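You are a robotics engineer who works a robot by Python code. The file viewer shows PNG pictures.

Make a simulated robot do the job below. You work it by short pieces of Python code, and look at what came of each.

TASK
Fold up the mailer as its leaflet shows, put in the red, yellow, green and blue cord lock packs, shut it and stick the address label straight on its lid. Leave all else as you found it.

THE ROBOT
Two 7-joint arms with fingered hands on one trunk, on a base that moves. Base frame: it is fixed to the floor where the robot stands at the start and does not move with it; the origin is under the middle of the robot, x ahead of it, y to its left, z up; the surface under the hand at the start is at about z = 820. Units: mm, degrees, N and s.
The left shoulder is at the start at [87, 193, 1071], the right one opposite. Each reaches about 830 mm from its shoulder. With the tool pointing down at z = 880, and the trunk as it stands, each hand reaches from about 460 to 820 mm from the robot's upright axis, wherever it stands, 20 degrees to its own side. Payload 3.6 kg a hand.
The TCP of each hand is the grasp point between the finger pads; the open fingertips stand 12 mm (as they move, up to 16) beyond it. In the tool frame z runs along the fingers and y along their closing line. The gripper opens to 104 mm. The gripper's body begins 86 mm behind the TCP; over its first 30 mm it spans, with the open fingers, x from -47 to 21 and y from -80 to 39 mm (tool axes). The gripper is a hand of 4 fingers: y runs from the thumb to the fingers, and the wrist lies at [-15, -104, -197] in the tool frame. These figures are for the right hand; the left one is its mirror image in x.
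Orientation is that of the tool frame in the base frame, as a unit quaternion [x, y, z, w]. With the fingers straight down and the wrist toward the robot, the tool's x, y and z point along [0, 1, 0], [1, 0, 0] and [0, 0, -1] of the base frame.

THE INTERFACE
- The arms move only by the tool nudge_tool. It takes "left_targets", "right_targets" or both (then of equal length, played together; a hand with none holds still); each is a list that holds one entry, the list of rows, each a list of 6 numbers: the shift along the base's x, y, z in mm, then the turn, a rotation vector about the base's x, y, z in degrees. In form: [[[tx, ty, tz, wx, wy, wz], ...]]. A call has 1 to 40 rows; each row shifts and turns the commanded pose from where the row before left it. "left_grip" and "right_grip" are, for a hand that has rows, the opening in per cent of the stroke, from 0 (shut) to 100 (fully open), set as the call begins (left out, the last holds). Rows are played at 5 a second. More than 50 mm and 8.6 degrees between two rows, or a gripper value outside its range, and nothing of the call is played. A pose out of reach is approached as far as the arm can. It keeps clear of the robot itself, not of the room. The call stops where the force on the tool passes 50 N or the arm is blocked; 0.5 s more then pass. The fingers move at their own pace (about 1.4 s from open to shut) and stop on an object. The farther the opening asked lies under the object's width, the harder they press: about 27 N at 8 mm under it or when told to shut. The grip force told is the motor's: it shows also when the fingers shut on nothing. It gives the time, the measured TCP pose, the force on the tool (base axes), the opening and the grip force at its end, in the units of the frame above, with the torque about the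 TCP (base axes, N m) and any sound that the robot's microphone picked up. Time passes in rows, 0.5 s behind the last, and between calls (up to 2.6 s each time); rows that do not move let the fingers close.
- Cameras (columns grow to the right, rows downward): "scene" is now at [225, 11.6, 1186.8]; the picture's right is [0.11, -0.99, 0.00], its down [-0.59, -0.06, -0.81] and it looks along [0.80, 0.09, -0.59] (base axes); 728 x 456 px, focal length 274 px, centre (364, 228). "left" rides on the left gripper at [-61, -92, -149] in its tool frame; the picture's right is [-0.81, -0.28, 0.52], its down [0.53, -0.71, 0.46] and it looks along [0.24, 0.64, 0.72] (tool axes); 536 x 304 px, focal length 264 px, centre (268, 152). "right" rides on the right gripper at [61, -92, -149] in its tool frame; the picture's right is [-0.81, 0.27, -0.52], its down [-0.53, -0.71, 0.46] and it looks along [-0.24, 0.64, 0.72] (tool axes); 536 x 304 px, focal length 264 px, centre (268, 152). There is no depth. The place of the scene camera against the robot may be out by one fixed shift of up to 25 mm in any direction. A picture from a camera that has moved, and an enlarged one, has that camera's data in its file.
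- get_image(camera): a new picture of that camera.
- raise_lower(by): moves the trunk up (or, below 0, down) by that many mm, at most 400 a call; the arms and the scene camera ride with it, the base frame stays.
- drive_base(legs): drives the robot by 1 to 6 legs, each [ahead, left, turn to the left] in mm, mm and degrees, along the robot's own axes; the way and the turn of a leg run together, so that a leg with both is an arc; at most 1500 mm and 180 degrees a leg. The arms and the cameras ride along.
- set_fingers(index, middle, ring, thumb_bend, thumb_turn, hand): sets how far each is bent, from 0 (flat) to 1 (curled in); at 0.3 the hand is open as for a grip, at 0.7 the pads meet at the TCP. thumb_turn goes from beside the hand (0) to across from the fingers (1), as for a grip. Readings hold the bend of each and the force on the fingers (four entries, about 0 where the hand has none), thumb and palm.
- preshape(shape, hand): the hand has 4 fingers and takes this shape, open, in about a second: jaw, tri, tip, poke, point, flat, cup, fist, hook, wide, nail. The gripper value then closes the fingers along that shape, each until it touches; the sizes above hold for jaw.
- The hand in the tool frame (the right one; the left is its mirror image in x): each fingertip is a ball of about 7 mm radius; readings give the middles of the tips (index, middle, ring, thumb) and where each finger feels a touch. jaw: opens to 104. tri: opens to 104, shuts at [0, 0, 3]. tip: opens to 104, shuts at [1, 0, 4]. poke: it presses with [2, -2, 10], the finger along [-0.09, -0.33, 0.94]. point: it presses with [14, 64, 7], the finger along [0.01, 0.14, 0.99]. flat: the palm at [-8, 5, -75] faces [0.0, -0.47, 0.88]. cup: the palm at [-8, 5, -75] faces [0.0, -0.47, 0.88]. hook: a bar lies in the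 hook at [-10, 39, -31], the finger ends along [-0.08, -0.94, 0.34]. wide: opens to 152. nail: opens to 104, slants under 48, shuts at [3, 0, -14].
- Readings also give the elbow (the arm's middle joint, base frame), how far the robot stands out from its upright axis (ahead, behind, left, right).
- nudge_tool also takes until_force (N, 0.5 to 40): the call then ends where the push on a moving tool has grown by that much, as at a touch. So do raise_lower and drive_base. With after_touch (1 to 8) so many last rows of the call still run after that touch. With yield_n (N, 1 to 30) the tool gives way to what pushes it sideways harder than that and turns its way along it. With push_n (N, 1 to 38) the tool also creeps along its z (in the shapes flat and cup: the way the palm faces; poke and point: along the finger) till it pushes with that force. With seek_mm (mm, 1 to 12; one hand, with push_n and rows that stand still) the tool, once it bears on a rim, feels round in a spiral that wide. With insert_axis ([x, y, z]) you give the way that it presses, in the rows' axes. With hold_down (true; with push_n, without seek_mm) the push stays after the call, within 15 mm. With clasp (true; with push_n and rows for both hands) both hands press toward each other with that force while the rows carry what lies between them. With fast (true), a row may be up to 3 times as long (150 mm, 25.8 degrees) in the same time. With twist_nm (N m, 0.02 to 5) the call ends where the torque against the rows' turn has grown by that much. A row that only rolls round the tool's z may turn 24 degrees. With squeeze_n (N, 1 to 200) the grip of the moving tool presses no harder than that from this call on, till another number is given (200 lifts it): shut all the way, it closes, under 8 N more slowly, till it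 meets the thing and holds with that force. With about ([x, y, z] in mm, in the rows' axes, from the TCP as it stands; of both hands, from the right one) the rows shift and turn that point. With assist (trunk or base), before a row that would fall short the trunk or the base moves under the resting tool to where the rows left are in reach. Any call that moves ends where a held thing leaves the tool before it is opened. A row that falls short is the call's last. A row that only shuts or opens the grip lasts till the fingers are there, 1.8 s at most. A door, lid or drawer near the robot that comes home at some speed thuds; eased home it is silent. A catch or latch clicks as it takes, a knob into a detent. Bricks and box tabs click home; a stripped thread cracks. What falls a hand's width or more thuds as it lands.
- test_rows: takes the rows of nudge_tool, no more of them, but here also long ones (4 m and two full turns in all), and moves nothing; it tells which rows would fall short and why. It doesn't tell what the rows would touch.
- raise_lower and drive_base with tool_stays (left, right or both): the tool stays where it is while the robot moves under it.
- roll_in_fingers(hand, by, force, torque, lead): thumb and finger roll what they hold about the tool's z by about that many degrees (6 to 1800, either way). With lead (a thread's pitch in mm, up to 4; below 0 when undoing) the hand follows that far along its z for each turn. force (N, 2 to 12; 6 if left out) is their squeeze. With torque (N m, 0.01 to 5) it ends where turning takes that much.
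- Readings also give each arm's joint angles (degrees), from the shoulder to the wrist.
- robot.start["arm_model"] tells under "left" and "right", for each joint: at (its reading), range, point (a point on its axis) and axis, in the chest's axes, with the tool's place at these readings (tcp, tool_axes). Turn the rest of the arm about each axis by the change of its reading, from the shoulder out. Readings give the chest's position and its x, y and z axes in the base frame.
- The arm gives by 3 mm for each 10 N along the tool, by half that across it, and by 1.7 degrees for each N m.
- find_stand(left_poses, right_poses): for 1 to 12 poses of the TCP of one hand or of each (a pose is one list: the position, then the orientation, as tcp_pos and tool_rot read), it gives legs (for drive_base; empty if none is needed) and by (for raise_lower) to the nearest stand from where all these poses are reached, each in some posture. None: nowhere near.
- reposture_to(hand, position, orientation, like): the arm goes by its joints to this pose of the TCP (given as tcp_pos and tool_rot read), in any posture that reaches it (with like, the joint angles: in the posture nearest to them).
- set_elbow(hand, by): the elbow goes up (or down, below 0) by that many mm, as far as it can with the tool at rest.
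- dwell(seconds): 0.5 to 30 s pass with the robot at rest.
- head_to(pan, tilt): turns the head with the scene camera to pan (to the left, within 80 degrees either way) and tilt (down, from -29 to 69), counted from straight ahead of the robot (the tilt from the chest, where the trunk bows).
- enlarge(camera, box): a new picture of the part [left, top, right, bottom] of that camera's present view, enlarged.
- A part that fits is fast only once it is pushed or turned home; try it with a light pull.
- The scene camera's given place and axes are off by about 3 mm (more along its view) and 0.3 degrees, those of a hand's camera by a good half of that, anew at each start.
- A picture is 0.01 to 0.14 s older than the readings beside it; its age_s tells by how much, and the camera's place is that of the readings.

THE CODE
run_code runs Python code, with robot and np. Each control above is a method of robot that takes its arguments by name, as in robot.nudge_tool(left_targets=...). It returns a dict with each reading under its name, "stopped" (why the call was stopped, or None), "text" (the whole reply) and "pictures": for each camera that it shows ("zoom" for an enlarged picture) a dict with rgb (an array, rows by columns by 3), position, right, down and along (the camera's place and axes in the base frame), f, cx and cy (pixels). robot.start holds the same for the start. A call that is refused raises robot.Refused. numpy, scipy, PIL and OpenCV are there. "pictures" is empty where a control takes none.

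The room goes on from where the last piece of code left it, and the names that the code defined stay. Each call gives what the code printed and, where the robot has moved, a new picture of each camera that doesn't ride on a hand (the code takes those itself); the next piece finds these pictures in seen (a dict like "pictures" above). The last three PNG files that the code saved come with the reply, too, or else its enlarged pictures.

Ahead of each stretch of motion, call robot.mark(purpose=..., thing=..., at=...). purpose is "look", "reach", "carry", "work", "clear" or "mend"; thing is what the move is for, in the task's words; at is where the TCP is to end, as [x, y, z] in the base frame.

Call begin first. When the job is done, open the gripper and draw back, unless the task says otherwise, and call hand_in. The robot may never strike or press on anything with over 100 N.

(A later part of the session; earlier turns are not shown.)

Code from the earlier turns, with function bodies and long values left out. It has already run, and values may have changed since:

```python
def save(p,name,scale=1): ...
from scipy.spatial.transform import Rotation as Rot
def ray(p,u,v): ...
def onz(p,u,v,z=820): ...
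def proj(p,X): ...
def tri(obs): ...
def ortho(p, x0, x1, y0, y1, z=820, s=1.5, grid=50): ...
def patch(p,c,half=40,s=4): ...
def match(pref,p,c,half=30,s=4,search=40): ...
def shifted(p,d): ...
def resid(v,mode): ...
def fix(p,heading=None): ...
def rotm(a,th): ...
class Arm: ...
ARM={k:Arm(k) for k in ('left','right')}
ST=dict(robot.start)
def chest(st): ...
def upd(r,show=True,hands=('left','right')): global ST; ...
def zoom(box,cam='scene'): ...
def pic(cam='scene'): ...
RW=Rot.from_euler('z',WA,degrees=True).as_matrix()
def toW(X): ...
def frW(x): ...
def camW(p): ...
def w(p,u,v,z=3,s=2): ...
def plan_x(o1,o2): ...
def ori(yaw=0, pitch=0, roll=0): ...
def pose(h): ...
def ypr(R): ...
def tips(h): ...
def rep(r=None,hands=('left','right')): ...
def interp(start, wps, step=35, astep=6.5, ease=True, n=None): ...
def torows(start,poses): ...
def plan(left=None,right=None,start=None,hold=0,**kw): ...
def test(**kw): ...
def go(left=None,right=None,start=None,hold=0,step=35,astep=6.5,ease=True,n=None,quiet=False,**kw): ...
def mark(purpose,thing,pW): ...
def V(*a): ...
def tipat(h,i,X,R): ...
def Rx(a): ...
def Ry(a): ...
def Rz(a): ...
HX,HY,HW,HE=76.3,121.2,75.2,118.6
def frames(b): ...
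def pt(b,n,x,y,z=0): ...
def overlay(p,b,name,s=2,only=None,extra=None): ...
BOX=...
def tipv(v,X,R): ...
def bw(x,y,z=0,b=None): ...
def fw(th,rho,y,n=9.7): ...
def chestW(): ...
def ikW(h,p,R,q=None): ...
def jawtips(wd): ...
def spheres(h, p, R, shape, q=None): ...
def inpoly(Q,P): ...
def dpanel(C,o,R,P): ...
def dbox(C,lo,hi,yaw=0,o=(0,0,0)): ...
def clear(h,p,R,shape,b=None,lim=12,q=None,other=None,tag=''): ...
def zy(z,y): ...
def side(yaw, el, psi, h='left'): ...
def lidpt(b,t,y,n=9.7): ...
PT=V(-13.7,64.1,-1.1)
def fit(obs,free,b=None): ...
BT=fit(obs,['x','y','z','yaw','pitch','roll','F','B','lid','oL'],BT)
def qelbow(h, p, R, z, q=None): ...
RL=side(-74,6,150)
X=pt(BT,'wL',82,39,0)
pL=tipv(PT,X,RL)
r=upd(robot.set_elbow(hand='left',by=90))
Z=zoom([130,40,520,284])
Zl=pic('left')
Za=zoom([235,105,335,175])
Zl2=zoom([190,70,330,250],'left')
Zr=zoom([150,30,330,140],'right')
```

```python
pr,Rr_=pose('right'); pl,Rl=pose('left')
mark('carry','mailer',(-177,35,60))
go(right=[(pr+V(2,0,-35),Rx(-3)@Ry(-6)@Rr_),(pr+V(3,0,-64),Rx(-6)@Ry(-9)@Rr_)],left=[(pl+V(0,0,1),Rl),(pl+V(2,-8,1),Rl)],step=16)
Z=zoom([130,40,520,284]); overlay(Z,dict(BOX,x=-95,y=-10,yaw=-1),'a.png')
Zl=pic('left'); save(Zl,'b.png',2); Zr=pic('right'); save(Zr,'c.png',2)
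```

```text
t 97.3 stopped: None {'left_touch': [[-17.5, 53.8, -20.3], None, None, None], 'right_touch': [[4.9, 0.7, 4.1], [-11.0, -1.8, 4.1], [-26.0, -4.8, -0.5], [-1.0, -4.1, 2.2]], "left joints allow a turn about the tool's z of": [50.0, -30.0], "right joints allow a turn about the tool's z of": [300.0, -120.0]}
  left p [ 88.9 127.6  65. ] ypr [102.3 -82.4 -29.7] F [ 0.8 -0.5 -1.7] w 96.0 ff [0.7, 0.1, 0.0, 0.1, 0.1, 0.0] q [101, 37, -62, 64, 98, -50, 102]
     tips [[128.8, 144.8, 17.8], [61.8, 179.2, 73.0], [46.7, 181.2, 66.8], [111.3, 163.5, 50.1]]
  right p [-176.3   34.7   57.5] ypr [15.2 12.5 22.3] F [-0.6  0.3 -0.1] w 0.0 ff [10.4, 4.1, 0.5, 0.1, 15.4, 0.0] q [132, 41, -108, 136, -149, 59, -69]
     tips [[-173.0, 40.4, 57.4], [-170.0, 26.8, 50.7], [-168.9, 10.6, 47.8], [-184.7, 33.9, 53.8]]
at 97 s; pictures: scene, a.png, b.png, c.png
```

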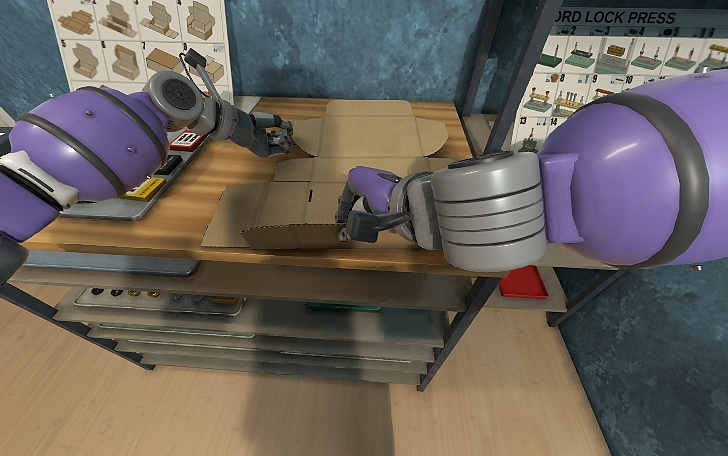

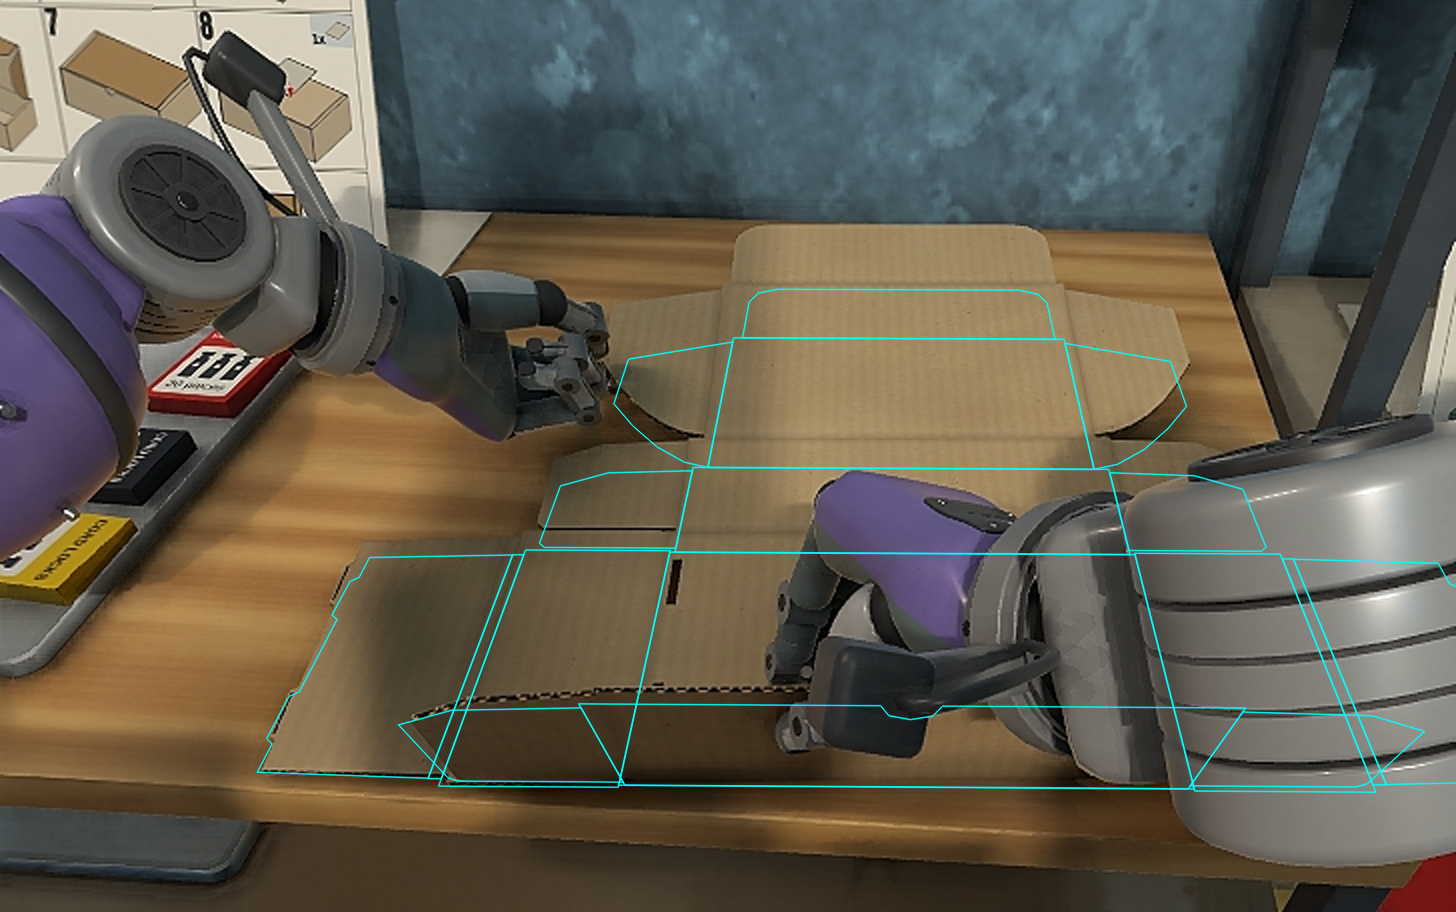

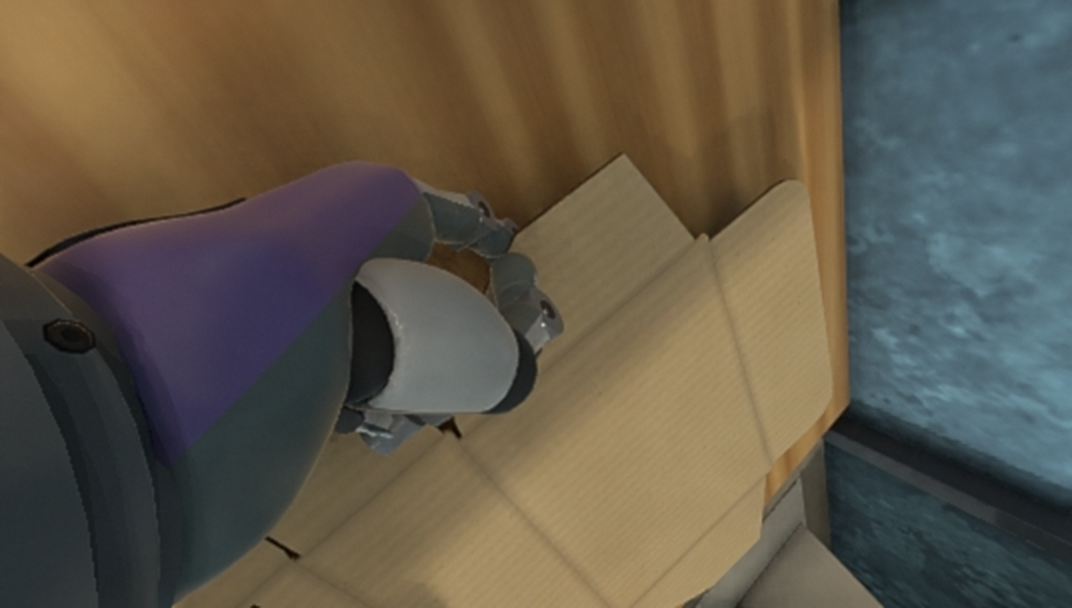

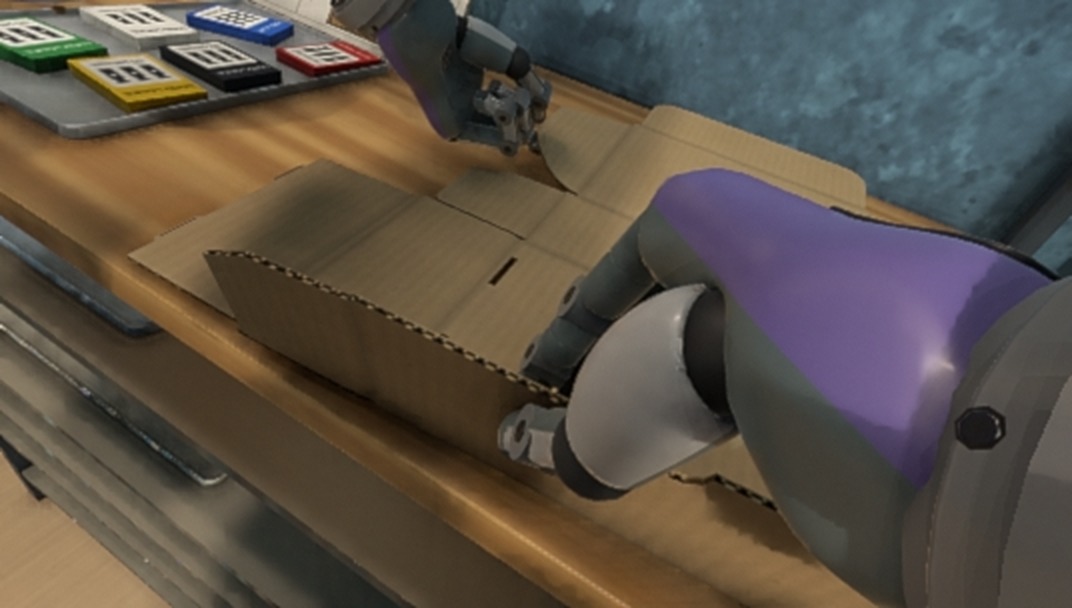

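```python
obs=[(Z,260,766,'iL',-70.7,73.8),(Z,362,541,'iL',70.7,73.8),(Z,675,529,'base',HX+2,HE),(Z,538,524,'eBL',6.7,72.3),(Z,1174,309,'wR',119,-65.5),(Z,1189,362,'wR',66,-65.5),(Z,731,283,'tuck',0,104.2),(Z,1055,286,'tuck',0,-104.2),(Z,593,692,'F',-HW,HE),
(Zl,624,154,'wL',119,65.5),(Zl,300,558,'base',HX+2,HE),(Zl,709,238,'tuck',0,104.2),(Zr,129,256,'iL',-70.7,73.8),(Zr,325,158,'iL',70.7,73.8),(Zr,525,238,'base',HX+2,HE)]
BT=fit(obs,['x','y','z','yaw','pitch','roll','F','B'],dict(BOX,x=-95,y=-10,yaw=-1))
BOX.update(x=BT['x'],y=BT['y'],yaw=BT['yaw'])
TPR=V(3,1.2,2.9)
Rh=ori(70,8,12)
for th in (0,100):
    b=dict(BOX,B=th,lid=14); clear('right',*tipv(TPR,bw(-12,-20,10.7),Rh),'poke',b,lim=25)
o,Rw_=frames(BT)['wL']; print((tips('left')[0]-o)@Rw_)
```

```text
{'x': -87.7, 'y': -11.6, 'z': 7.4, 'yaw': 0.1, 'pitch': -3.2, 'roll': -0.0, 'F': 78.5, 'B': 3.1} res mm [2.8, 2.1, 0.8, 0.9, 1.4, 0.6, 2.8, 0.9, 0.9, 2.0, 5.3, 7.6, 2.7, 2.0, 0.9]
 r p [-97, -34, 13] q [148, 29, -145, 91, -162, -30, -91] IKERR 24 t0/base:1 t0/table:4 f0/base:13 f0/table:16
 r p [-97, -34, 13] q [148, 29, -145, 91, -162, -30, -91] IKERR 24 wrist/wR:-22 flange/wR:-9 flange/lid:-5 t0/base:1 palm/lid:1 t0/table:4 palm/B:8 f2/lid:11 f0/base:13 f2/B:13 wrist/lid:14 f0/table:16 palm/wR:18 wrist/tuck:24
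[65.2 45.9 -9.1]
at 97 s; pictures: none, as the robot has not moved
```

```python
for Rh in (ori(60,8,-10),ori(45,15,-5)):
    b=dict(BOX,B=100,lid=14); clear('right',*tipv(TPR,bw(-12,-20,10.7),Rh),'poke',b,lim=25)
    Rh2=ori(75,10,-5); b=dict(BOX,B=140,lid=14); 
q=clear('right',*tipv(TPR,bw(-10,-205,10.7),Rh2),'poke',b,lim=25)
q=clear('right',*tipv(TPR,bw(-20,-195,10.7),ori(70,20,-5)),'poke',b,lim=25)
pr,Rr_=pose('right')
test(right=[(pr+V(-5,-8,45),Rr_),tipv(TPR,bw(-25,-15,95),ori(45,15,-5)),tipv(TPR,bw(-12,-20,20),ori(60,8,-10))])
```

```text
r p [-98, -34, 14] q [155, 32, -142, 112, -130, 10, -131]  t0/base:1 t0/table:4 f0/base:13 f0/table:15 palm/lid:22
 r p [-99, -35, 13] q [142, 43, -127, 118, -148, 26, -112]  t0/base:1 t0/table:4 f0/base:14 th/F:16 f0/table:17 flange/F:21 palm/lid:25
 r p [-95, -219, 14] q [168, 62, -145, 124, -110, 26, -170] IKERR 112 t0/sR:1 t0/iR:1 t0/oR:4 t0/table:4 f2/eBR:11 palm/wR:11 f0/wR:12 f0/oR:13 f0/sR:14 f0/iR:15 f0/table:16 f1/eBR:17
 r p [-106, -210, 13] q [145, 60, -145, 91, -162, -39, -125] IKERR 37 t0/oR:1 t0/sR:1 t0/iR:4 t0/table:4 f0/wR:5 palm/wR:6 f0/oR:15 f0/sR:18 f0/table:18 f1/wR:19 f2/eBR:20 f0/iR:21
every row is in reach
right fingertips at the last pose, as now bent (base frame): [[320.0, -602.0, 842.0], [331.0, -612.0, 845.0], [341.0, -624.0, 850.0], [315.0, -615.0, 842.0]]
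at 97 s; pictures: scene
```

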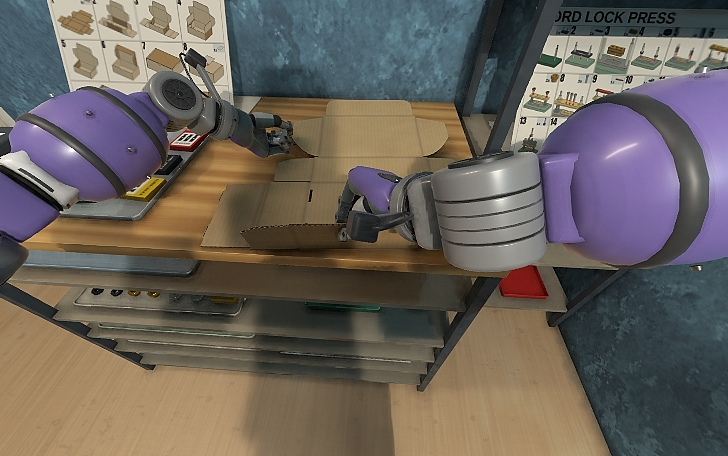

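```python
def fkW(h,q):
    c,Rc=chestW(); t,Rt,Ps,As=ARM[h].fk(q); return c+Rc@t,Rc@Rt,c+Ps@Rc.T
pr,Rr_=pose('right')
for (p0,R0_),(p1,R1_) in [((V(-175,10,150),ori(20,15,15)),(V(-110,-40,130),ori(65,8,-5))),((V(-140,-30,160),ori(45,15,0)),(V(-110,-40,130),ori(65,8,-5)))]:
    qs,e,_,_=ikW('right',p0,R0_); print('start',qs,e)
    for ez in (170,250):
        qe=qelbow('right',p1,R1_,ez,q=[100,25,-50,95,75,-80,-30]); print(' end',qe,np.linalg.norm(fkW('right',qe)[0]-p1))
        print('  ',[np.round(fkW('right',qs+(qe-qs)*f)[0]).astype(int).tolist() for f in np.linspace(0,1,7)])
```

```text
start [ 150.3   45.6 -105.1  136.9 -127.4   56.4  -84.3] 0.011025554415870342
 end [101.5  40.1 -48.  109.   81.2 -75.1  -7.5] 0.013582764432030164
   [[-175, 10, 150], [-264, 100, 194], [-263, 136, 327], [-154, 93, 417], [-31, 15, 371], [-9, -33, 231], [-110, -40, 130]]
 end [122.6  48.2 -76.4 109.   92.6 -56.8  -6.5] 0.013728460544960842
   [[-175, 10, 150], [-254, 78, 173], [-251, 118, 278], [-153, 95, 355], [-44, 27, 325], [-22, -28, 213], [-110, -40, 130]]
start [ 164.8   48.7 -122.7  125.  -102.2   30.  -137.2] 0.022074474080502334
 end [101.5  40.1 -48.  109.   81.2 -75.1  -7.5] 0.013582764432030164
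   [[-140, -30, 160], [-192, 79, 246], [-163, 99, 370], [-68, 42, 418], [10, -27, 343], [-5, -52, 211], [-110, -40, 130]]
 end [122.6  48.2 -76.4 109.   92.6 -56.8  -6.5] 0.013728460544960842
   [[-140, -30, 160], [-183, 57, 228], [-150, 78, 330], [-62, 32, 369], [4, -30, 309], [-12, -56, 198], [-110, -40, 130]]
at 97 s; pictures: none, as the robot has not moved
```

```python
pr,Rr_=pose('right')
mark('clear','mailer front wall',(-165,0,150))
r=upd(robot.nudge_tool(right_targets=[[[0]*6]],right_grip=28,squeeze_n=200))
go(right=[(pr+Rr_@V(0,0,-45),Rr_),(V(-160,-5,150),ori(28,14,8))],quiet=True)
r=upd(robot.preshape(shape='poke',hand='right'))
def quat(R): return [float(x) for x in Rot.from_matrix(RW@R).as_quat()]
Rh=ori(62,8,-10)
mark('reach','mailer floor',(-100,-34,14))
r=upd(robot.reposture_to(hand='right',position=[float(x) for x in frW((-105,-40,140))],orientation=quat(Rh),like=[115,45,-68,109,88,-63,-7])); rep(r)
Z=zoom([130,40,520,284]); overlay(Z,BT,'a.png')
```

```text
t 106.9 stopped: None {'left_touch': [[-16.7, 54.9, -16.3], None, None, None]}
  left p [ 88.9 127.5  65.2] ypr [102.3 -82.4 -29.7] F [ 0.4  0.5 -0.4] w 0.1 ff [0.5, 0.0, 0.1, 0.1, 0.1, 0.1] q [102, 37, -62, 64, 98, -50, 102]
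     tips [[129.2, 145.9, 17.1], [61.8, 179.0, 73.2], [46.7, 181.1, 67.0], [111.2, 163.3, 50.3]]
  right p [-105.1  -39.3  140.9] ypr [62.1  7.9 -9.7] F [-0.1 -0.1 -0.5] w 0.0 ff [0.1, 0.0, 0.1, 0.0, 0.0, 0.1] q [116, 46, -66, 112, 82, -64, -1]
     tips [[-106.0, -37.9, 137.8], [-107.8, -48.7, 188.3], [-98.1, -58.8, 197.7], [-120.7, -40.7, 178.0]]
at 107 s; pictures: scene, a.png
```

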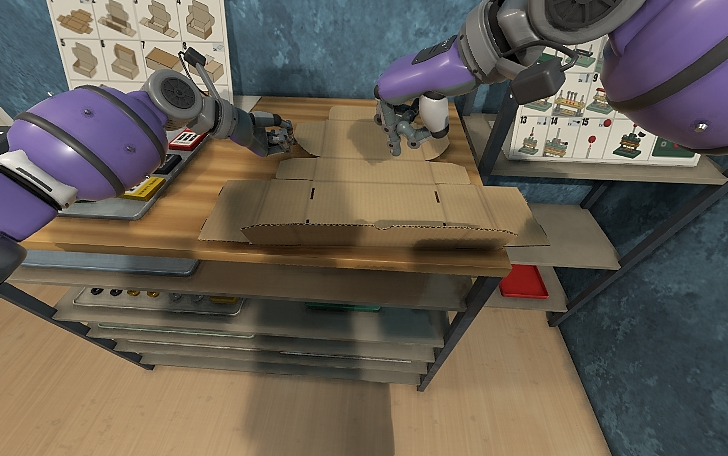

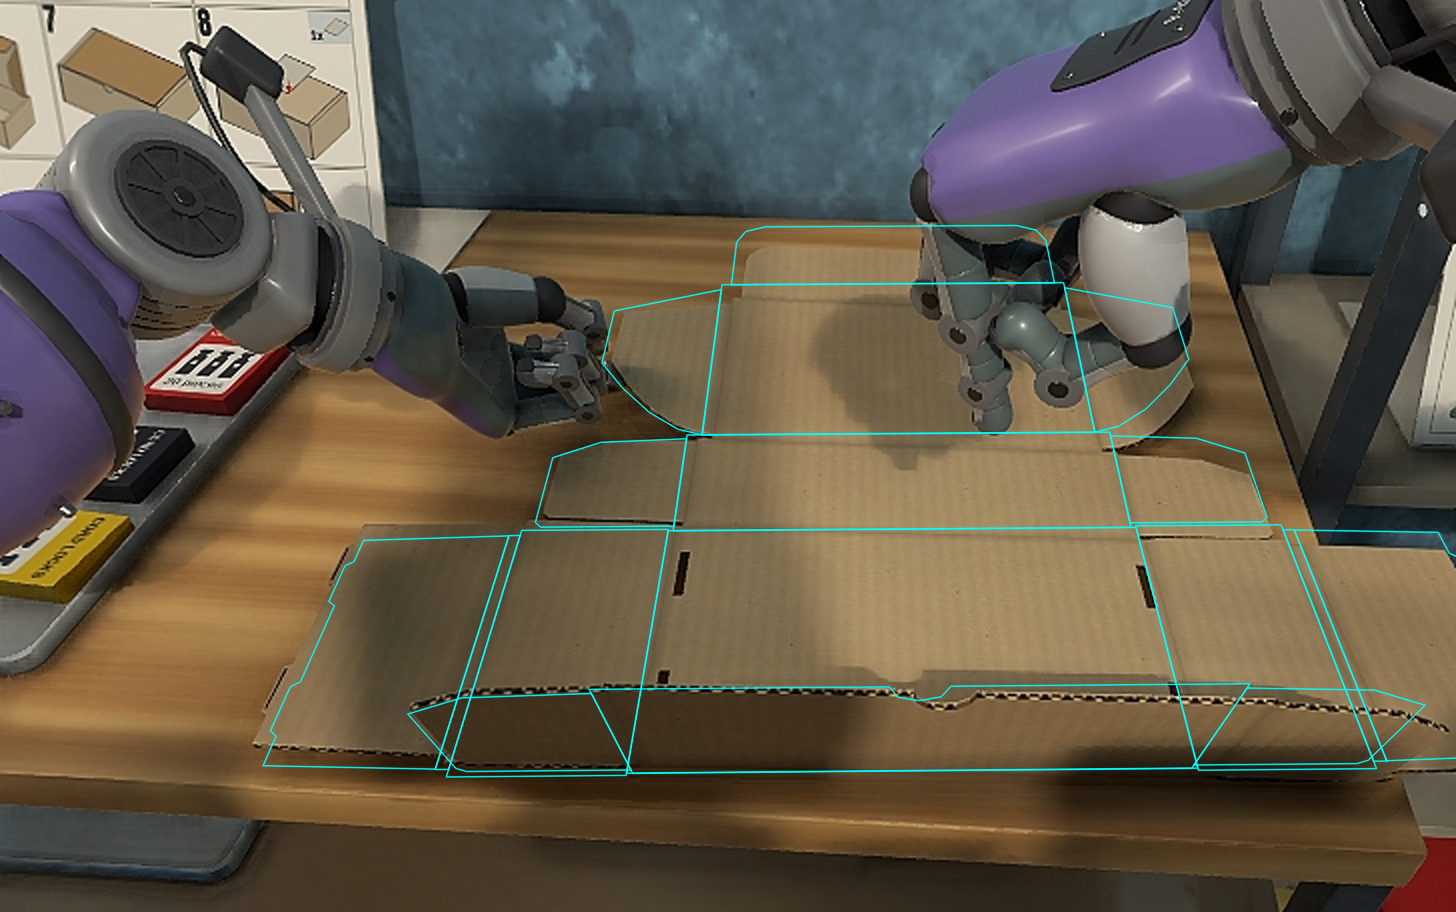

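```python
BOX.update(x=-88,y=-19,yaw=0)
TPR=np.array(ST['right_fingertips'][0]); print(TPR)
go(right=[tipv(TPR,bw(-10,-12,24),Rh)],step=30,quiet=True)
mark('work','mailer floor',(-97,-33,14))
r=upd(robot.nudge_tool(right_targets=[[[0]*6]*7],push_n=18,hold_down=True)); rep(r)
Z=zoom([170,90,560,290]); overlay(Z,dict(BOX,B=8),'a.png')
Zl=pic('left'); save(Zl,'b.png',2); Zr=pic('right'); save(Zr,'c.png',2)
```

```text
[1.9 0.5 2.9]
t 110.5 stopped: None {'left_mean force': [0.39, -0.25, -1.18], 'left_touch': [[-16.2, 56.8, -8.7], None, None, None], 'right_mean force': [-1.63, 2.96, 10.17], 'right_still pressing with': 18, 'right_touch': [[5.7, 3.2, 11.8], None, None, None], "right joints allow a turn about the tool's z of": [100.0, -170.0]}
  left p [ 87.8 127.4  64.2] ypr [102.4 -82.5 -29.8] F [ 1.1  0.1 -1.8] w 96.1 ff [1.4, 0.0, 0.0, 0.1, 0.1, 0.0] q [101, 37, -62, 64, 98, -50, 102]
     tips [[126.1, 144.3, 17.6], [60.6, 179.0, 72.1], [45.5, 181.0, 65.9], [110.1, 163.3, 49.3]]
  right p [-93.3 -37.8  13.1] ypr [ 62.2   8.9 -10.4] F [-3.   5.1 16.4] w 0.0 ff [16.6, 0.0, 0.0, 0.0, 0.1, 0.0] q [100, 46, -70, 110, 68, -51, -4]
     tips [[-94.1, -36.3, 10.0], [-96.8, -47.7, 60.3], [-87.3, -57.8, 69.8], [-109.5, -39.6, 49.9]]
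at 110 s; pictures: scene, a.png, b.png, c.png
```

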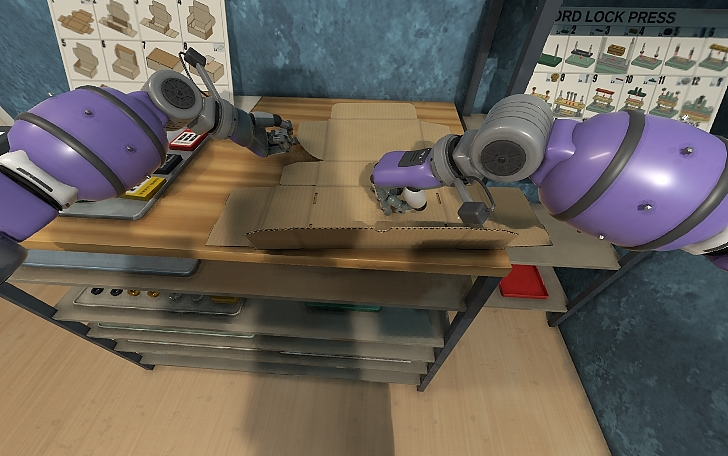

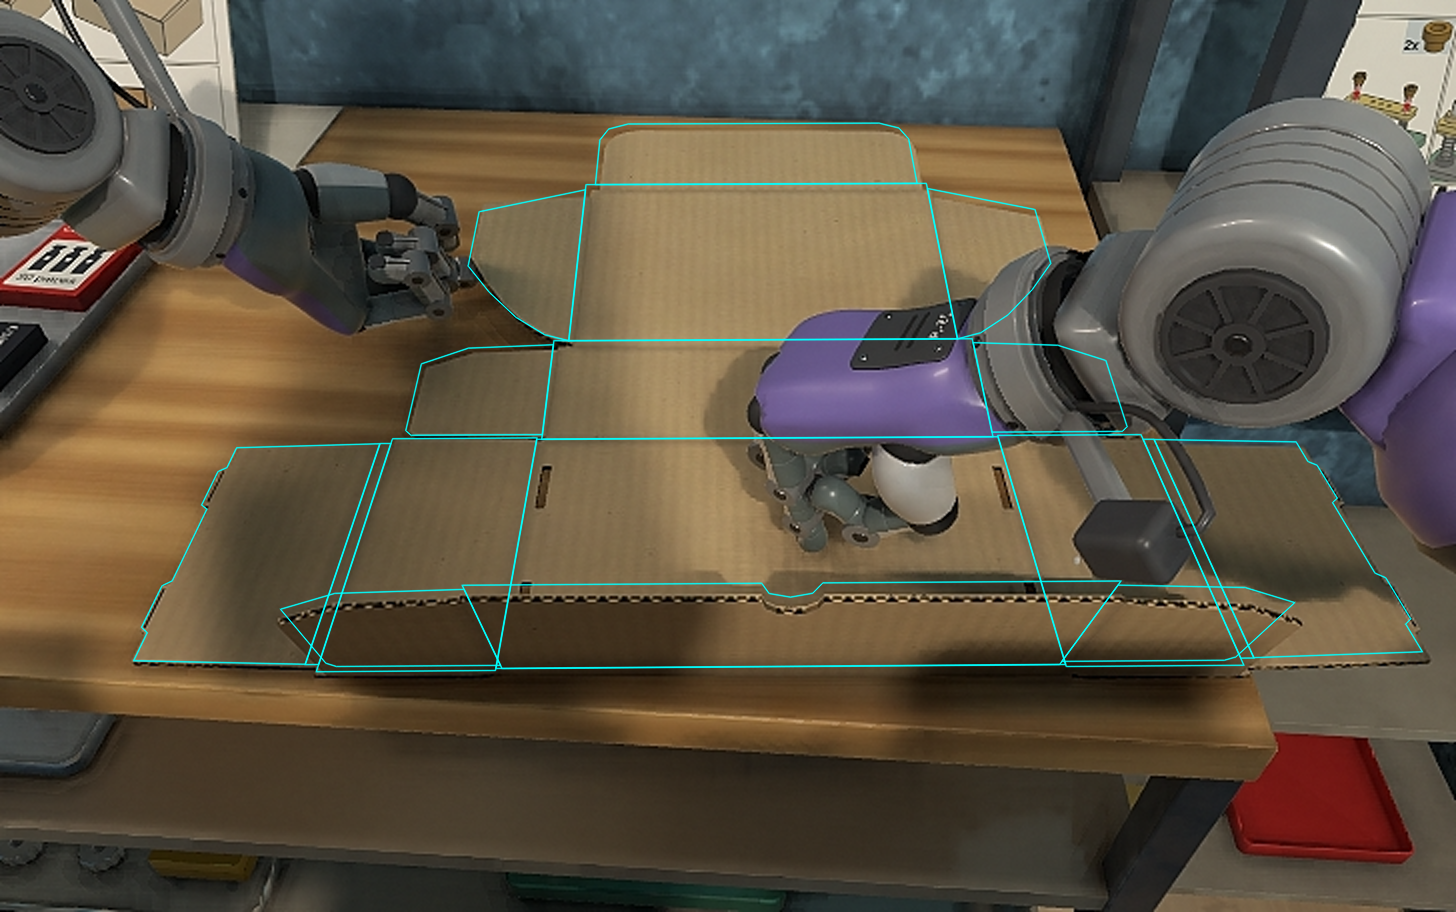

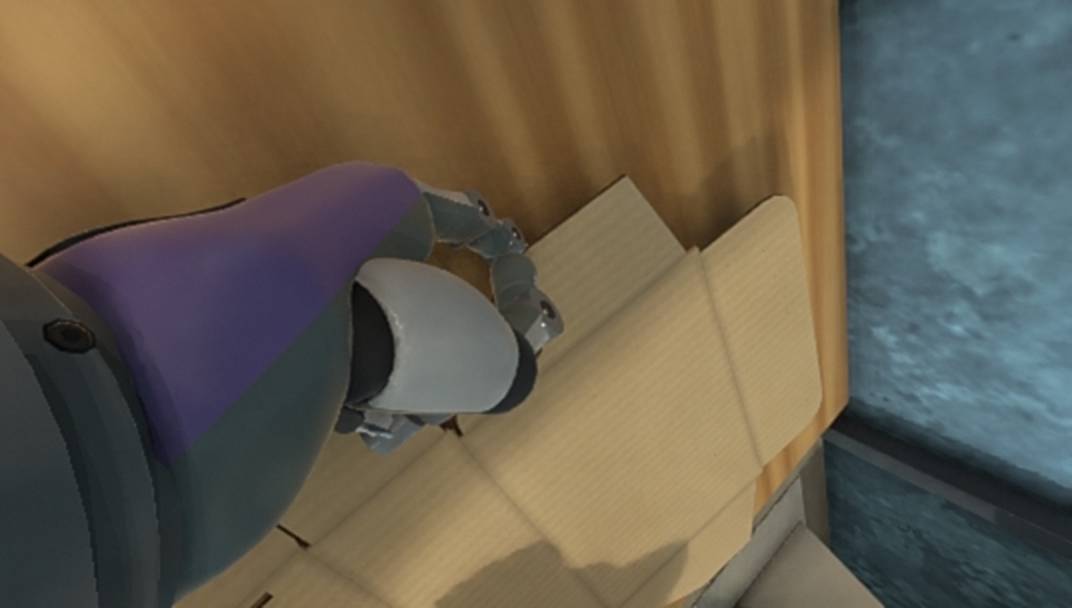

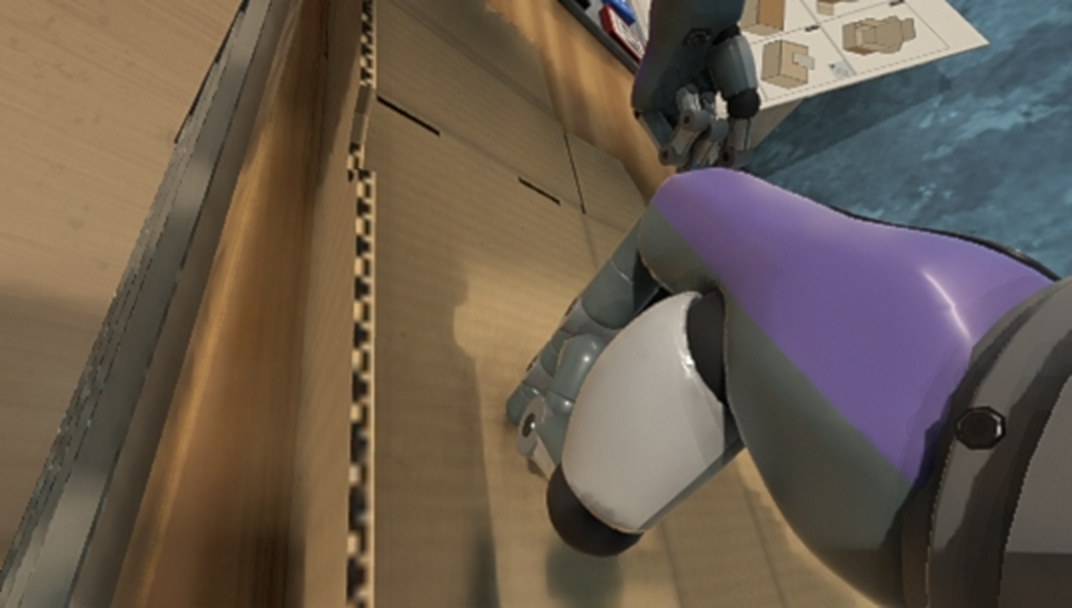

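```python
BOX.update(x=-89,y=-19.5,yaw=-0.5,F=71.5)
def backway(lst,t=84,s=41,show=True):
    W_=[];q=None
    for th,lam,om,psi,el,yw in lst:
        b=dict(BOX,B=th,lid=lam,wL=om); R=side(yw,el,psi); p,_=tipv(PT,pt(b,'wL',t,s,-10),R); W_.append((p,R))
        if show: q=clear('left',p,R,'point',b,q=q,tag=str(th),lim=8)
    return W_
way=backway([(8,2,2,150,6,-74),(16,7,5,146,5,-76),(30,11,7,137,3,-79),(45,12,8,126,2,-82),(60,12,8,115,2,-84)])
mark('work','mailer back wall',way[-1][0])
pl,Rl=pose('left')
go(left=[(pl+V(9,-12,1),Rl)]+way,step=18,hold=3)
Z=zoom([170,20,560,290]); overlay(Z,dict(BOX,B=60,lid=12,wL=8),'a.png')
Zl=pic('left'); save(Zl,'b.png',2)
```

```text
8 l p [107, 112, 68] q [103, 32, -61, 57, 98, -50, 99]  f0/wL:-1 t0/wL:0
16 l p [96, 114, 96] q [103, 35, -60, 63, 99, -50, 98]  t0/wL:0 f0/wL:0
30 l p [68, 118, 129] q [101, 42, -58, 75, 99, -45, 95]  t0/wL:0 f0/wL:1
45 l p [32, 121, 151] q [96, 48, -55, 87, 99, -39, 89]  t0/wL:0 f0/wL:2
60 l p [-7, 123, 161] q [90, 55, -52, 98, 99, -31, 82]  t0/wL:0 f0/wL:3
t 114.0 stopped: None {'left_mean force': [1.27, 1.71, -2.2], 'left_touch': [[-13.4, 57.6, 1.8], None, None, None], 'right_mean force': [0.9, 1.56, 18.63], 'right_still pressing with': 18, 'right_touch': [[4.6, 3.2, 10.0], None, None, None], "left joints allow a turn about the tool's z of": [120.0, -110.0]}
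  left p [ -5.7 124.6 161. ] ypr [ 91.8 -85.2 -64.6] F [ 0.3  2.2 -2. ] w 0.0 ff [2.6, 0.0, 0.0, 0.0, 0.0, 0.0] q [89, 54, -51, 97, 98, -32, 82]
     tips [[56.8, 131.5, 146.1], [-22.2, 181.0, 157.5], [-30.3, 186.0, 144.1], [27.4, 154.6, 165.0]]
at 114 s; pictures: scene, a.png, b.png
```

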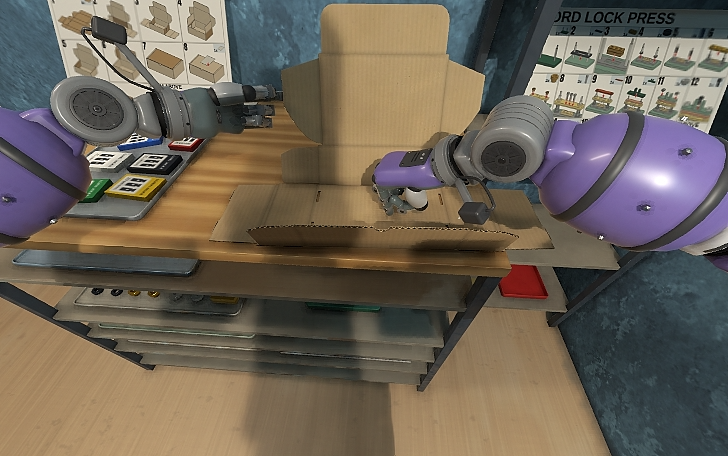

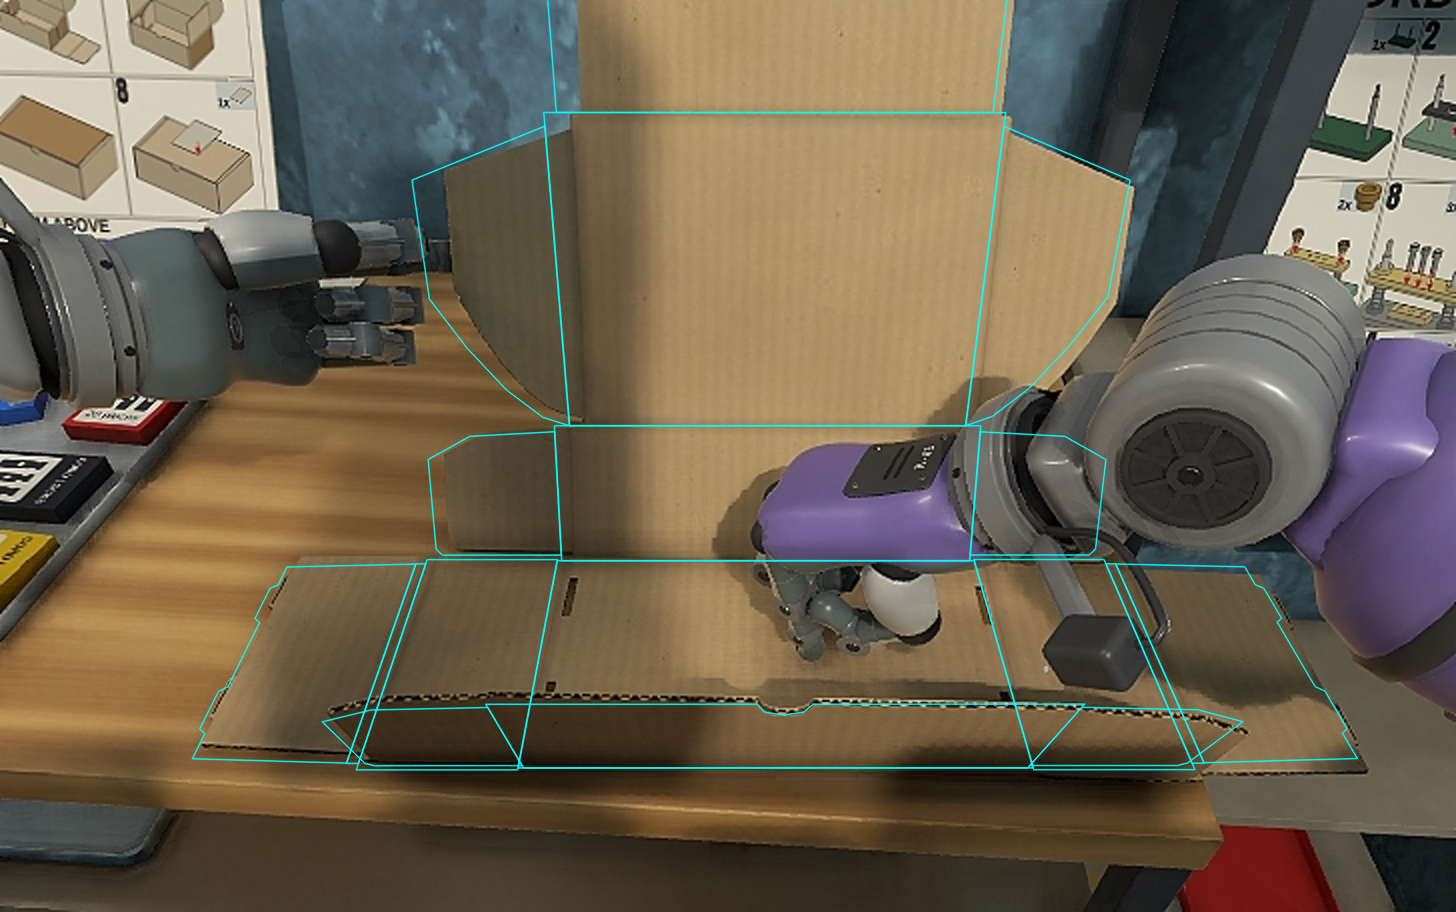

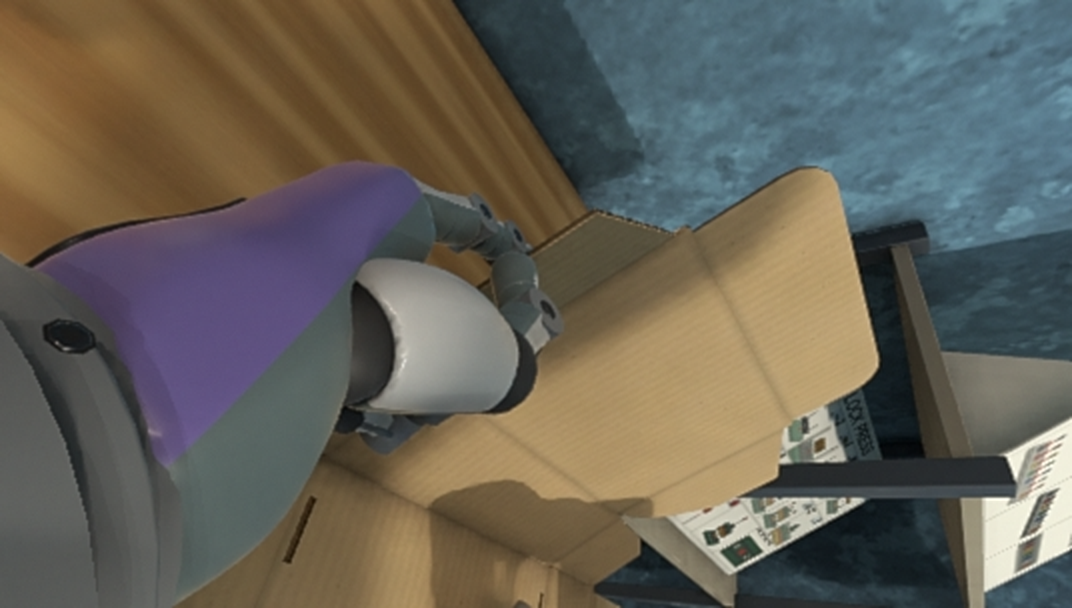

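```python
obs=[(Z,202,743,'iL',-70.7,73.8),(Z,301,558,'iL',70.7,73.8),(Z,1367,769,'iR',-70.7,-73.8),(Z,572,552,'base',HX+2,HE),(Z,445,545,'eBL',6.7,72.3),(Z,444,457,'eBL',57,72),(Z,582,420,'lid',0,110.2),(Z,446,174,'wL',119,65.5),(Z,458,290,'wL',66,65.5),(Z,1134,188,'wR',119,-65.5),(Z,1012,118,'lid',147,-110.2),(Z,571,114,'lid',147,110.2),(Z,758,697,'F',-HW,11),(Z,814,699,'F',-HW,-11),
(Zl,597,210,'wL',119,65.5),(Zl,688,229,'lid',147,110.2),(Zl,783,428,'tuck',0,-104.2),(Zl,624,518,'B',HW,-112),(Zl,315,497,'base',56.3,117)]
BT=fit(obs,['x','y','yaw','F','B','lid','wL','tuck','wR'],dict(BOX,B=60,lid=12,wL=20))
o,Rw_=frames(BT)['wL']; print((tips('left')[0]-o)@Rw_)
BOX.update({k:BT[k] for k in('x','y','yaw','F')})
```

```text
{'x': -88.6, 'y': -22.8, 'yaw': -2.2, 'F': 73.3, 'B': 57.1, 'lid': 6.7, 'wL': 25.8, 'tuck': 0.0, 'wR': 1.0} res mm [0.8, 0.5, 1.6, 1.4, 2.7, 2.3, 1.6, 2.4, 2.8, 0.2, 3.1, 2.8, 0.2, 0.2, 1.7, 1.5, 8.1, 0.8, 0.3]
[81.8 51.6 -7.6]
at 114 s; pictures: none, as the robot has not moved
```

```python
way=backway([(66,7,23,110,2,-86),(80,7,21,100,3,-88),(92,7,20,94,4,-88),(101,7,19,90,5,-88)],s=41)
pr,Rr_=pose('right'); clear('right',pr,Rr_,'poke',dict(BOX,B=101,lid=7),lim=25)
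mark('work','mailer back wall',way[-1][0])
go(left=way,step=20,hold=3)
Z=zoom([170,0,560,290]); overlay(Z,dict(BOX,B=101,lid=7,wL=19),'a.png')
Zl=pic('left'); overlay(Zl,dict(BOX,B=101,lid=7,wL=19),'b.png')
```

```text
66 l p [-23, 118, 163] q [86, 55, -49, 100, 100, -29, 75]  t0/wL:0 t3/wL:8 f0/wL:8
80 l p [-60, 122, 159] q [77, 59, -43, 107, 106, -23, 59]  t0/wL:0 t3/wL:7 f0/wL:8
92 l p [-92, 124, 151] q [68, 62, -39, 114, 109, -18, 50]  t0/wL:0 t3/wL:6 f0/wL:8
101 l p [-114, 126, 141] q [60, 63, -33, 117, 113, -15, 41]  t0/wL:0 t3/wL:5 f0/wL:7
 r p [-91, -40, 14] q [100, 46, -70, 110, 68, -51, -5]  t0/base:1 t0/table:4 f0/base:13 f0/table:16 palm/lid:18 f2/lid:24
t 116.7 stopped: None {'left_mean force': [1.5, 1.63, -0.73], 'left_touch': [[-13.7, 58.9, 4.1], None, None, None], 'right_mean force': [-0.11, -0.66, 18.96], 'right_still pressing with': 18, 'right_touch': [[4.9, 3.6, 9.8], None, None, None], "left joints allow a turn about the tool's z of": [190.0, -170.0]}
  left p [-114.7  125.1  142.6] ypr [ -1.6   3.8 -85. ] F [1.7 1.6 0. ] w 0.0 ff [2.4, 0.1, 0.0, 0.0, 0.1, 0.0] q [59, 63, -32, 118, 112, -15, 41]
     tips [[-51.5, 126.0, 156.4], [-123.9, 183.0, 138.1], [-125.1, 189.7, 123.2], [-84.5, 151.0, 163.2]]
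at 117 s; pictures: scene, a.png, b.png
```

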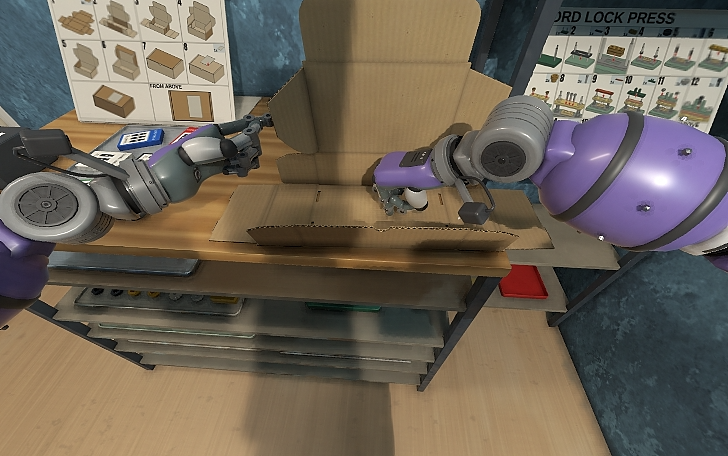

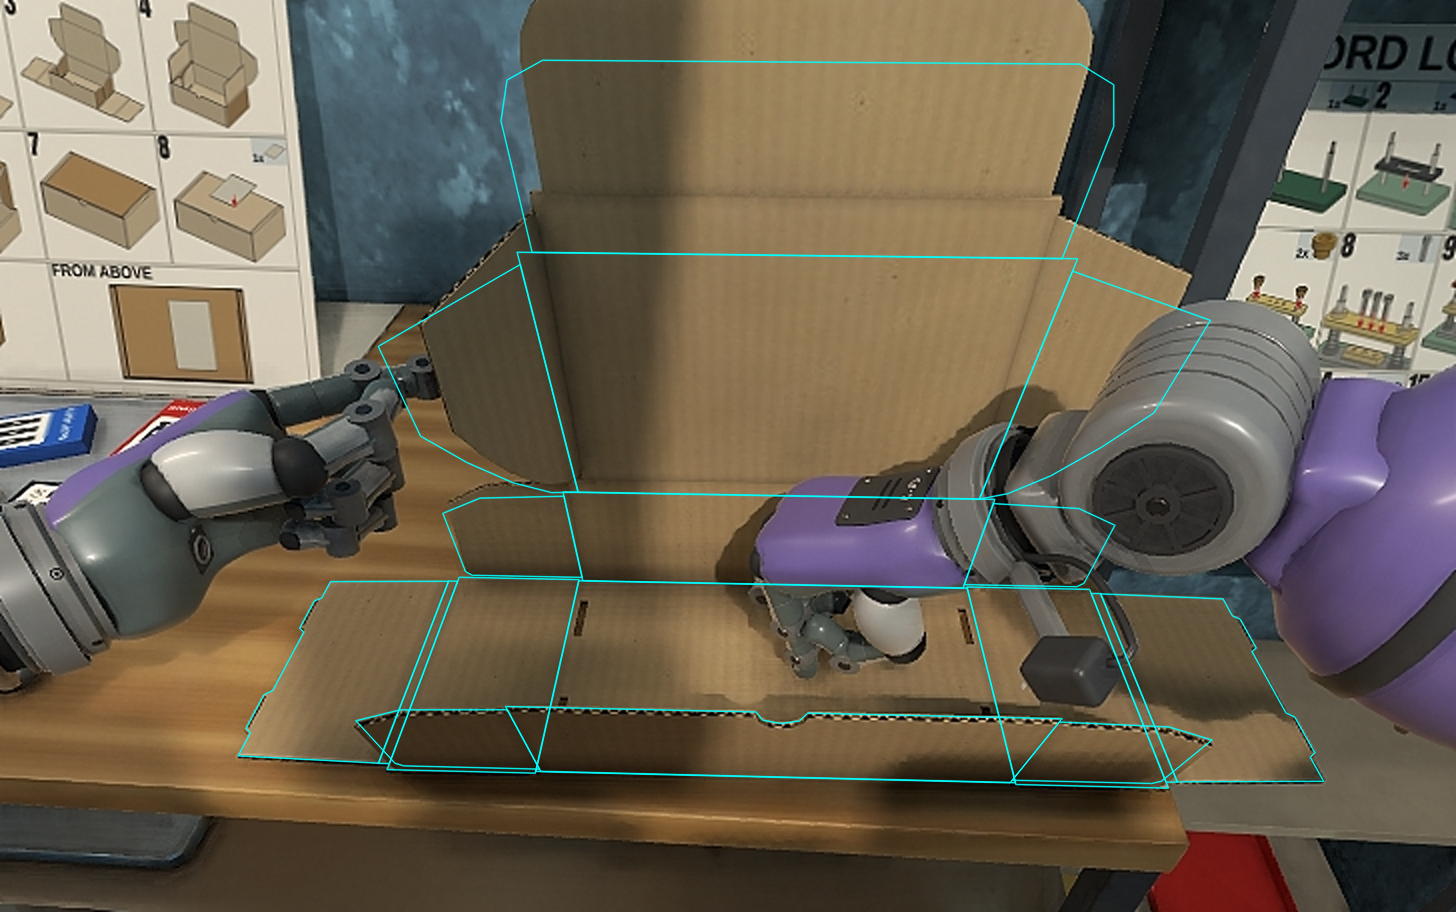

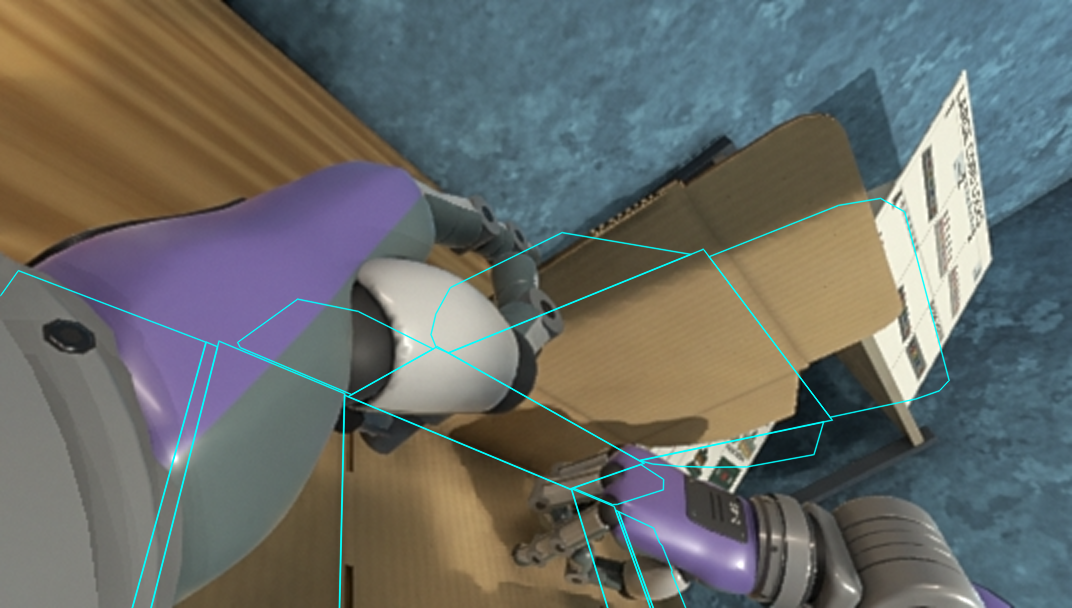

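```python
obs=[(Z,240,755,'iL',-70.7,73.8),(Z,1323,780,'iR',-70.7,-73.8),(Z,447,501,'eBL',57,72),(Z,420,322,'wL',119,65.5),(Z,453,430,'wL',66,65.5),(Z,1192,274,'wR',119,-65.5),(Z,1061,197,'lid',147,-110.2),(Z,532,192,'lid',147,110.2),(Z,757,712,'F',-HW,11),(Z,808,713,'F',-HW,-11),
(Zl,681,181,'lid',147,110.2),(Zl,810,362,'tuck',0,-104.2),(Zl,794,415,'wR',119,-65.5)]
BT=fit(obs,['x','y','yaw','F','B','lid','wL','wR'],dict(BOX,B=90,lid=7,wL=50))
o,Rw_=frames(BT)['wL']; print((tips('left')[0]-o)@Rw_)
TPL=V(-2,0.8,2.9)
def hookway(lst,t=45,y=55,show=True,lam=6):
    W_=[];q=None
    for th,yw,pc in lst:
        b=dict(BOX,B=th,lid=lam,wL=26); R=ori(yw,pc); p,_=tipv(TPL,pt(b,'tuck',t,y,-10),R); W_.append((p,R))
        if show: q=clear('left',p,R,'poke',b,q=q,tag=str(th),lim=8)
    return W_
way=hookway([(42,-12,22),(60,-15,22),(80,-25,15),(100,-40,8),(120,-58,0),(140,-70,0)],t=55)
```

```text
{'x': -87.8, 'y': -23.1, 'yaw': -2.2, 'F': 72.8, 'B': 91.8, 'lid': 4.6, 'wL': 47.4, 'wR': 2.1} res mm [0.5, 0.2, 0.7, 1.4, 1.0, 1.4, 2.2, 1.8, 0.1, 0.2, 2.8, 5.2, 2.1]
[82.9 52.5 -6.3]
42 l p [187, 24, 199] q [130, -3, -71, 21, 60, -44, 17]  f0/tuck:-3 t0/tuck:-2
60 l p [117, 26, 251] q [131, 15, -73, 62, 55, -60, 36]  t0/tuck:0 f0/tuck:1
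80 l p [26, 30, 280] q [134, 24, -69, 79, 68, -72, 31]  t0/tuck:0 f0/tuck:8
100 l p [-69, 34, 276] q [134, 31, -65, 94, 82, -79, 25]  t0/tuck:0
120 l p [-157, 37, 240] q [131, 35, -62, 106, 94, -83, 16]  t0/tuck:0
140 l p [-228, 39, 175] q [122, 42, -62, 124, 95, -77, 13]  t0/tuck:0
at 117 s; pictures: none, as the robot has not moved
```

```python
BOX.update({k:BT[k] for k in('x','y','yaw','F')})
way=backway([(78,4,38,98,4,-87),(60,3,30,112,3,-84),(46,3,26,122,3,-80),(38,3,24,126,3,-76)],s=53,t=80,show=False)
p,R=way[-1]
out=[(p+V(-5,45,0),R),(V(10,235,215),ori(-25,25,-25))]
clear('left',*out[0],'point',dict(BOX,B=43,lid=3,wL=26)); clear('left',*out[1],'point',dict(BOX,B=43,lid=3,wL=26))
mark('clear','mailer back wall',out[-1][0])
go(left=way+out,step=30,astep=7.5)
r=upd(robot.preshape(shape='poke',hand='left'))
Z=zoom([170,0,560,290]); overlay(Z,dict(BOX,B=43,lid=3,wL=26),'a.png')
Zl=pic('left'); overlay(Zl,dict(BOX,B=43,lid=3,wL=26),'b.png')
```

```text
l p [44, 160, 137] q [96, 52, -58, 87, 97, -35, 92]  
 l p [10, 235, 215] q [102, 55, -41, 89, 89, -56, 14]  
t 122.1 stopped: None {'right_still pressing with': 18, 'right_touch': [[4.6, 6.1, 11.0], None, None, None], "left joints allow a turn about the tool's z of": [70.0, -140.0]}
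  left p [ 11.3 234.3 215.7] ypr [-24.7  24.9 -25. ] F [-0.1  0.1 -0.5] w 0.0 ff [0.0, 0.1, 0.1, 0.0, 0.0, 0.0] q [107, 58, -50, 89, 93, -52, 14]
     tips [[61.4, 209.5, 245.6], [-4.3, 273.8, 256.4], [-0.5, 289.6, 253.9], [26.7, 226.3, 257.0]]
at 124 s; pictures: scene, a.png, b.png
```

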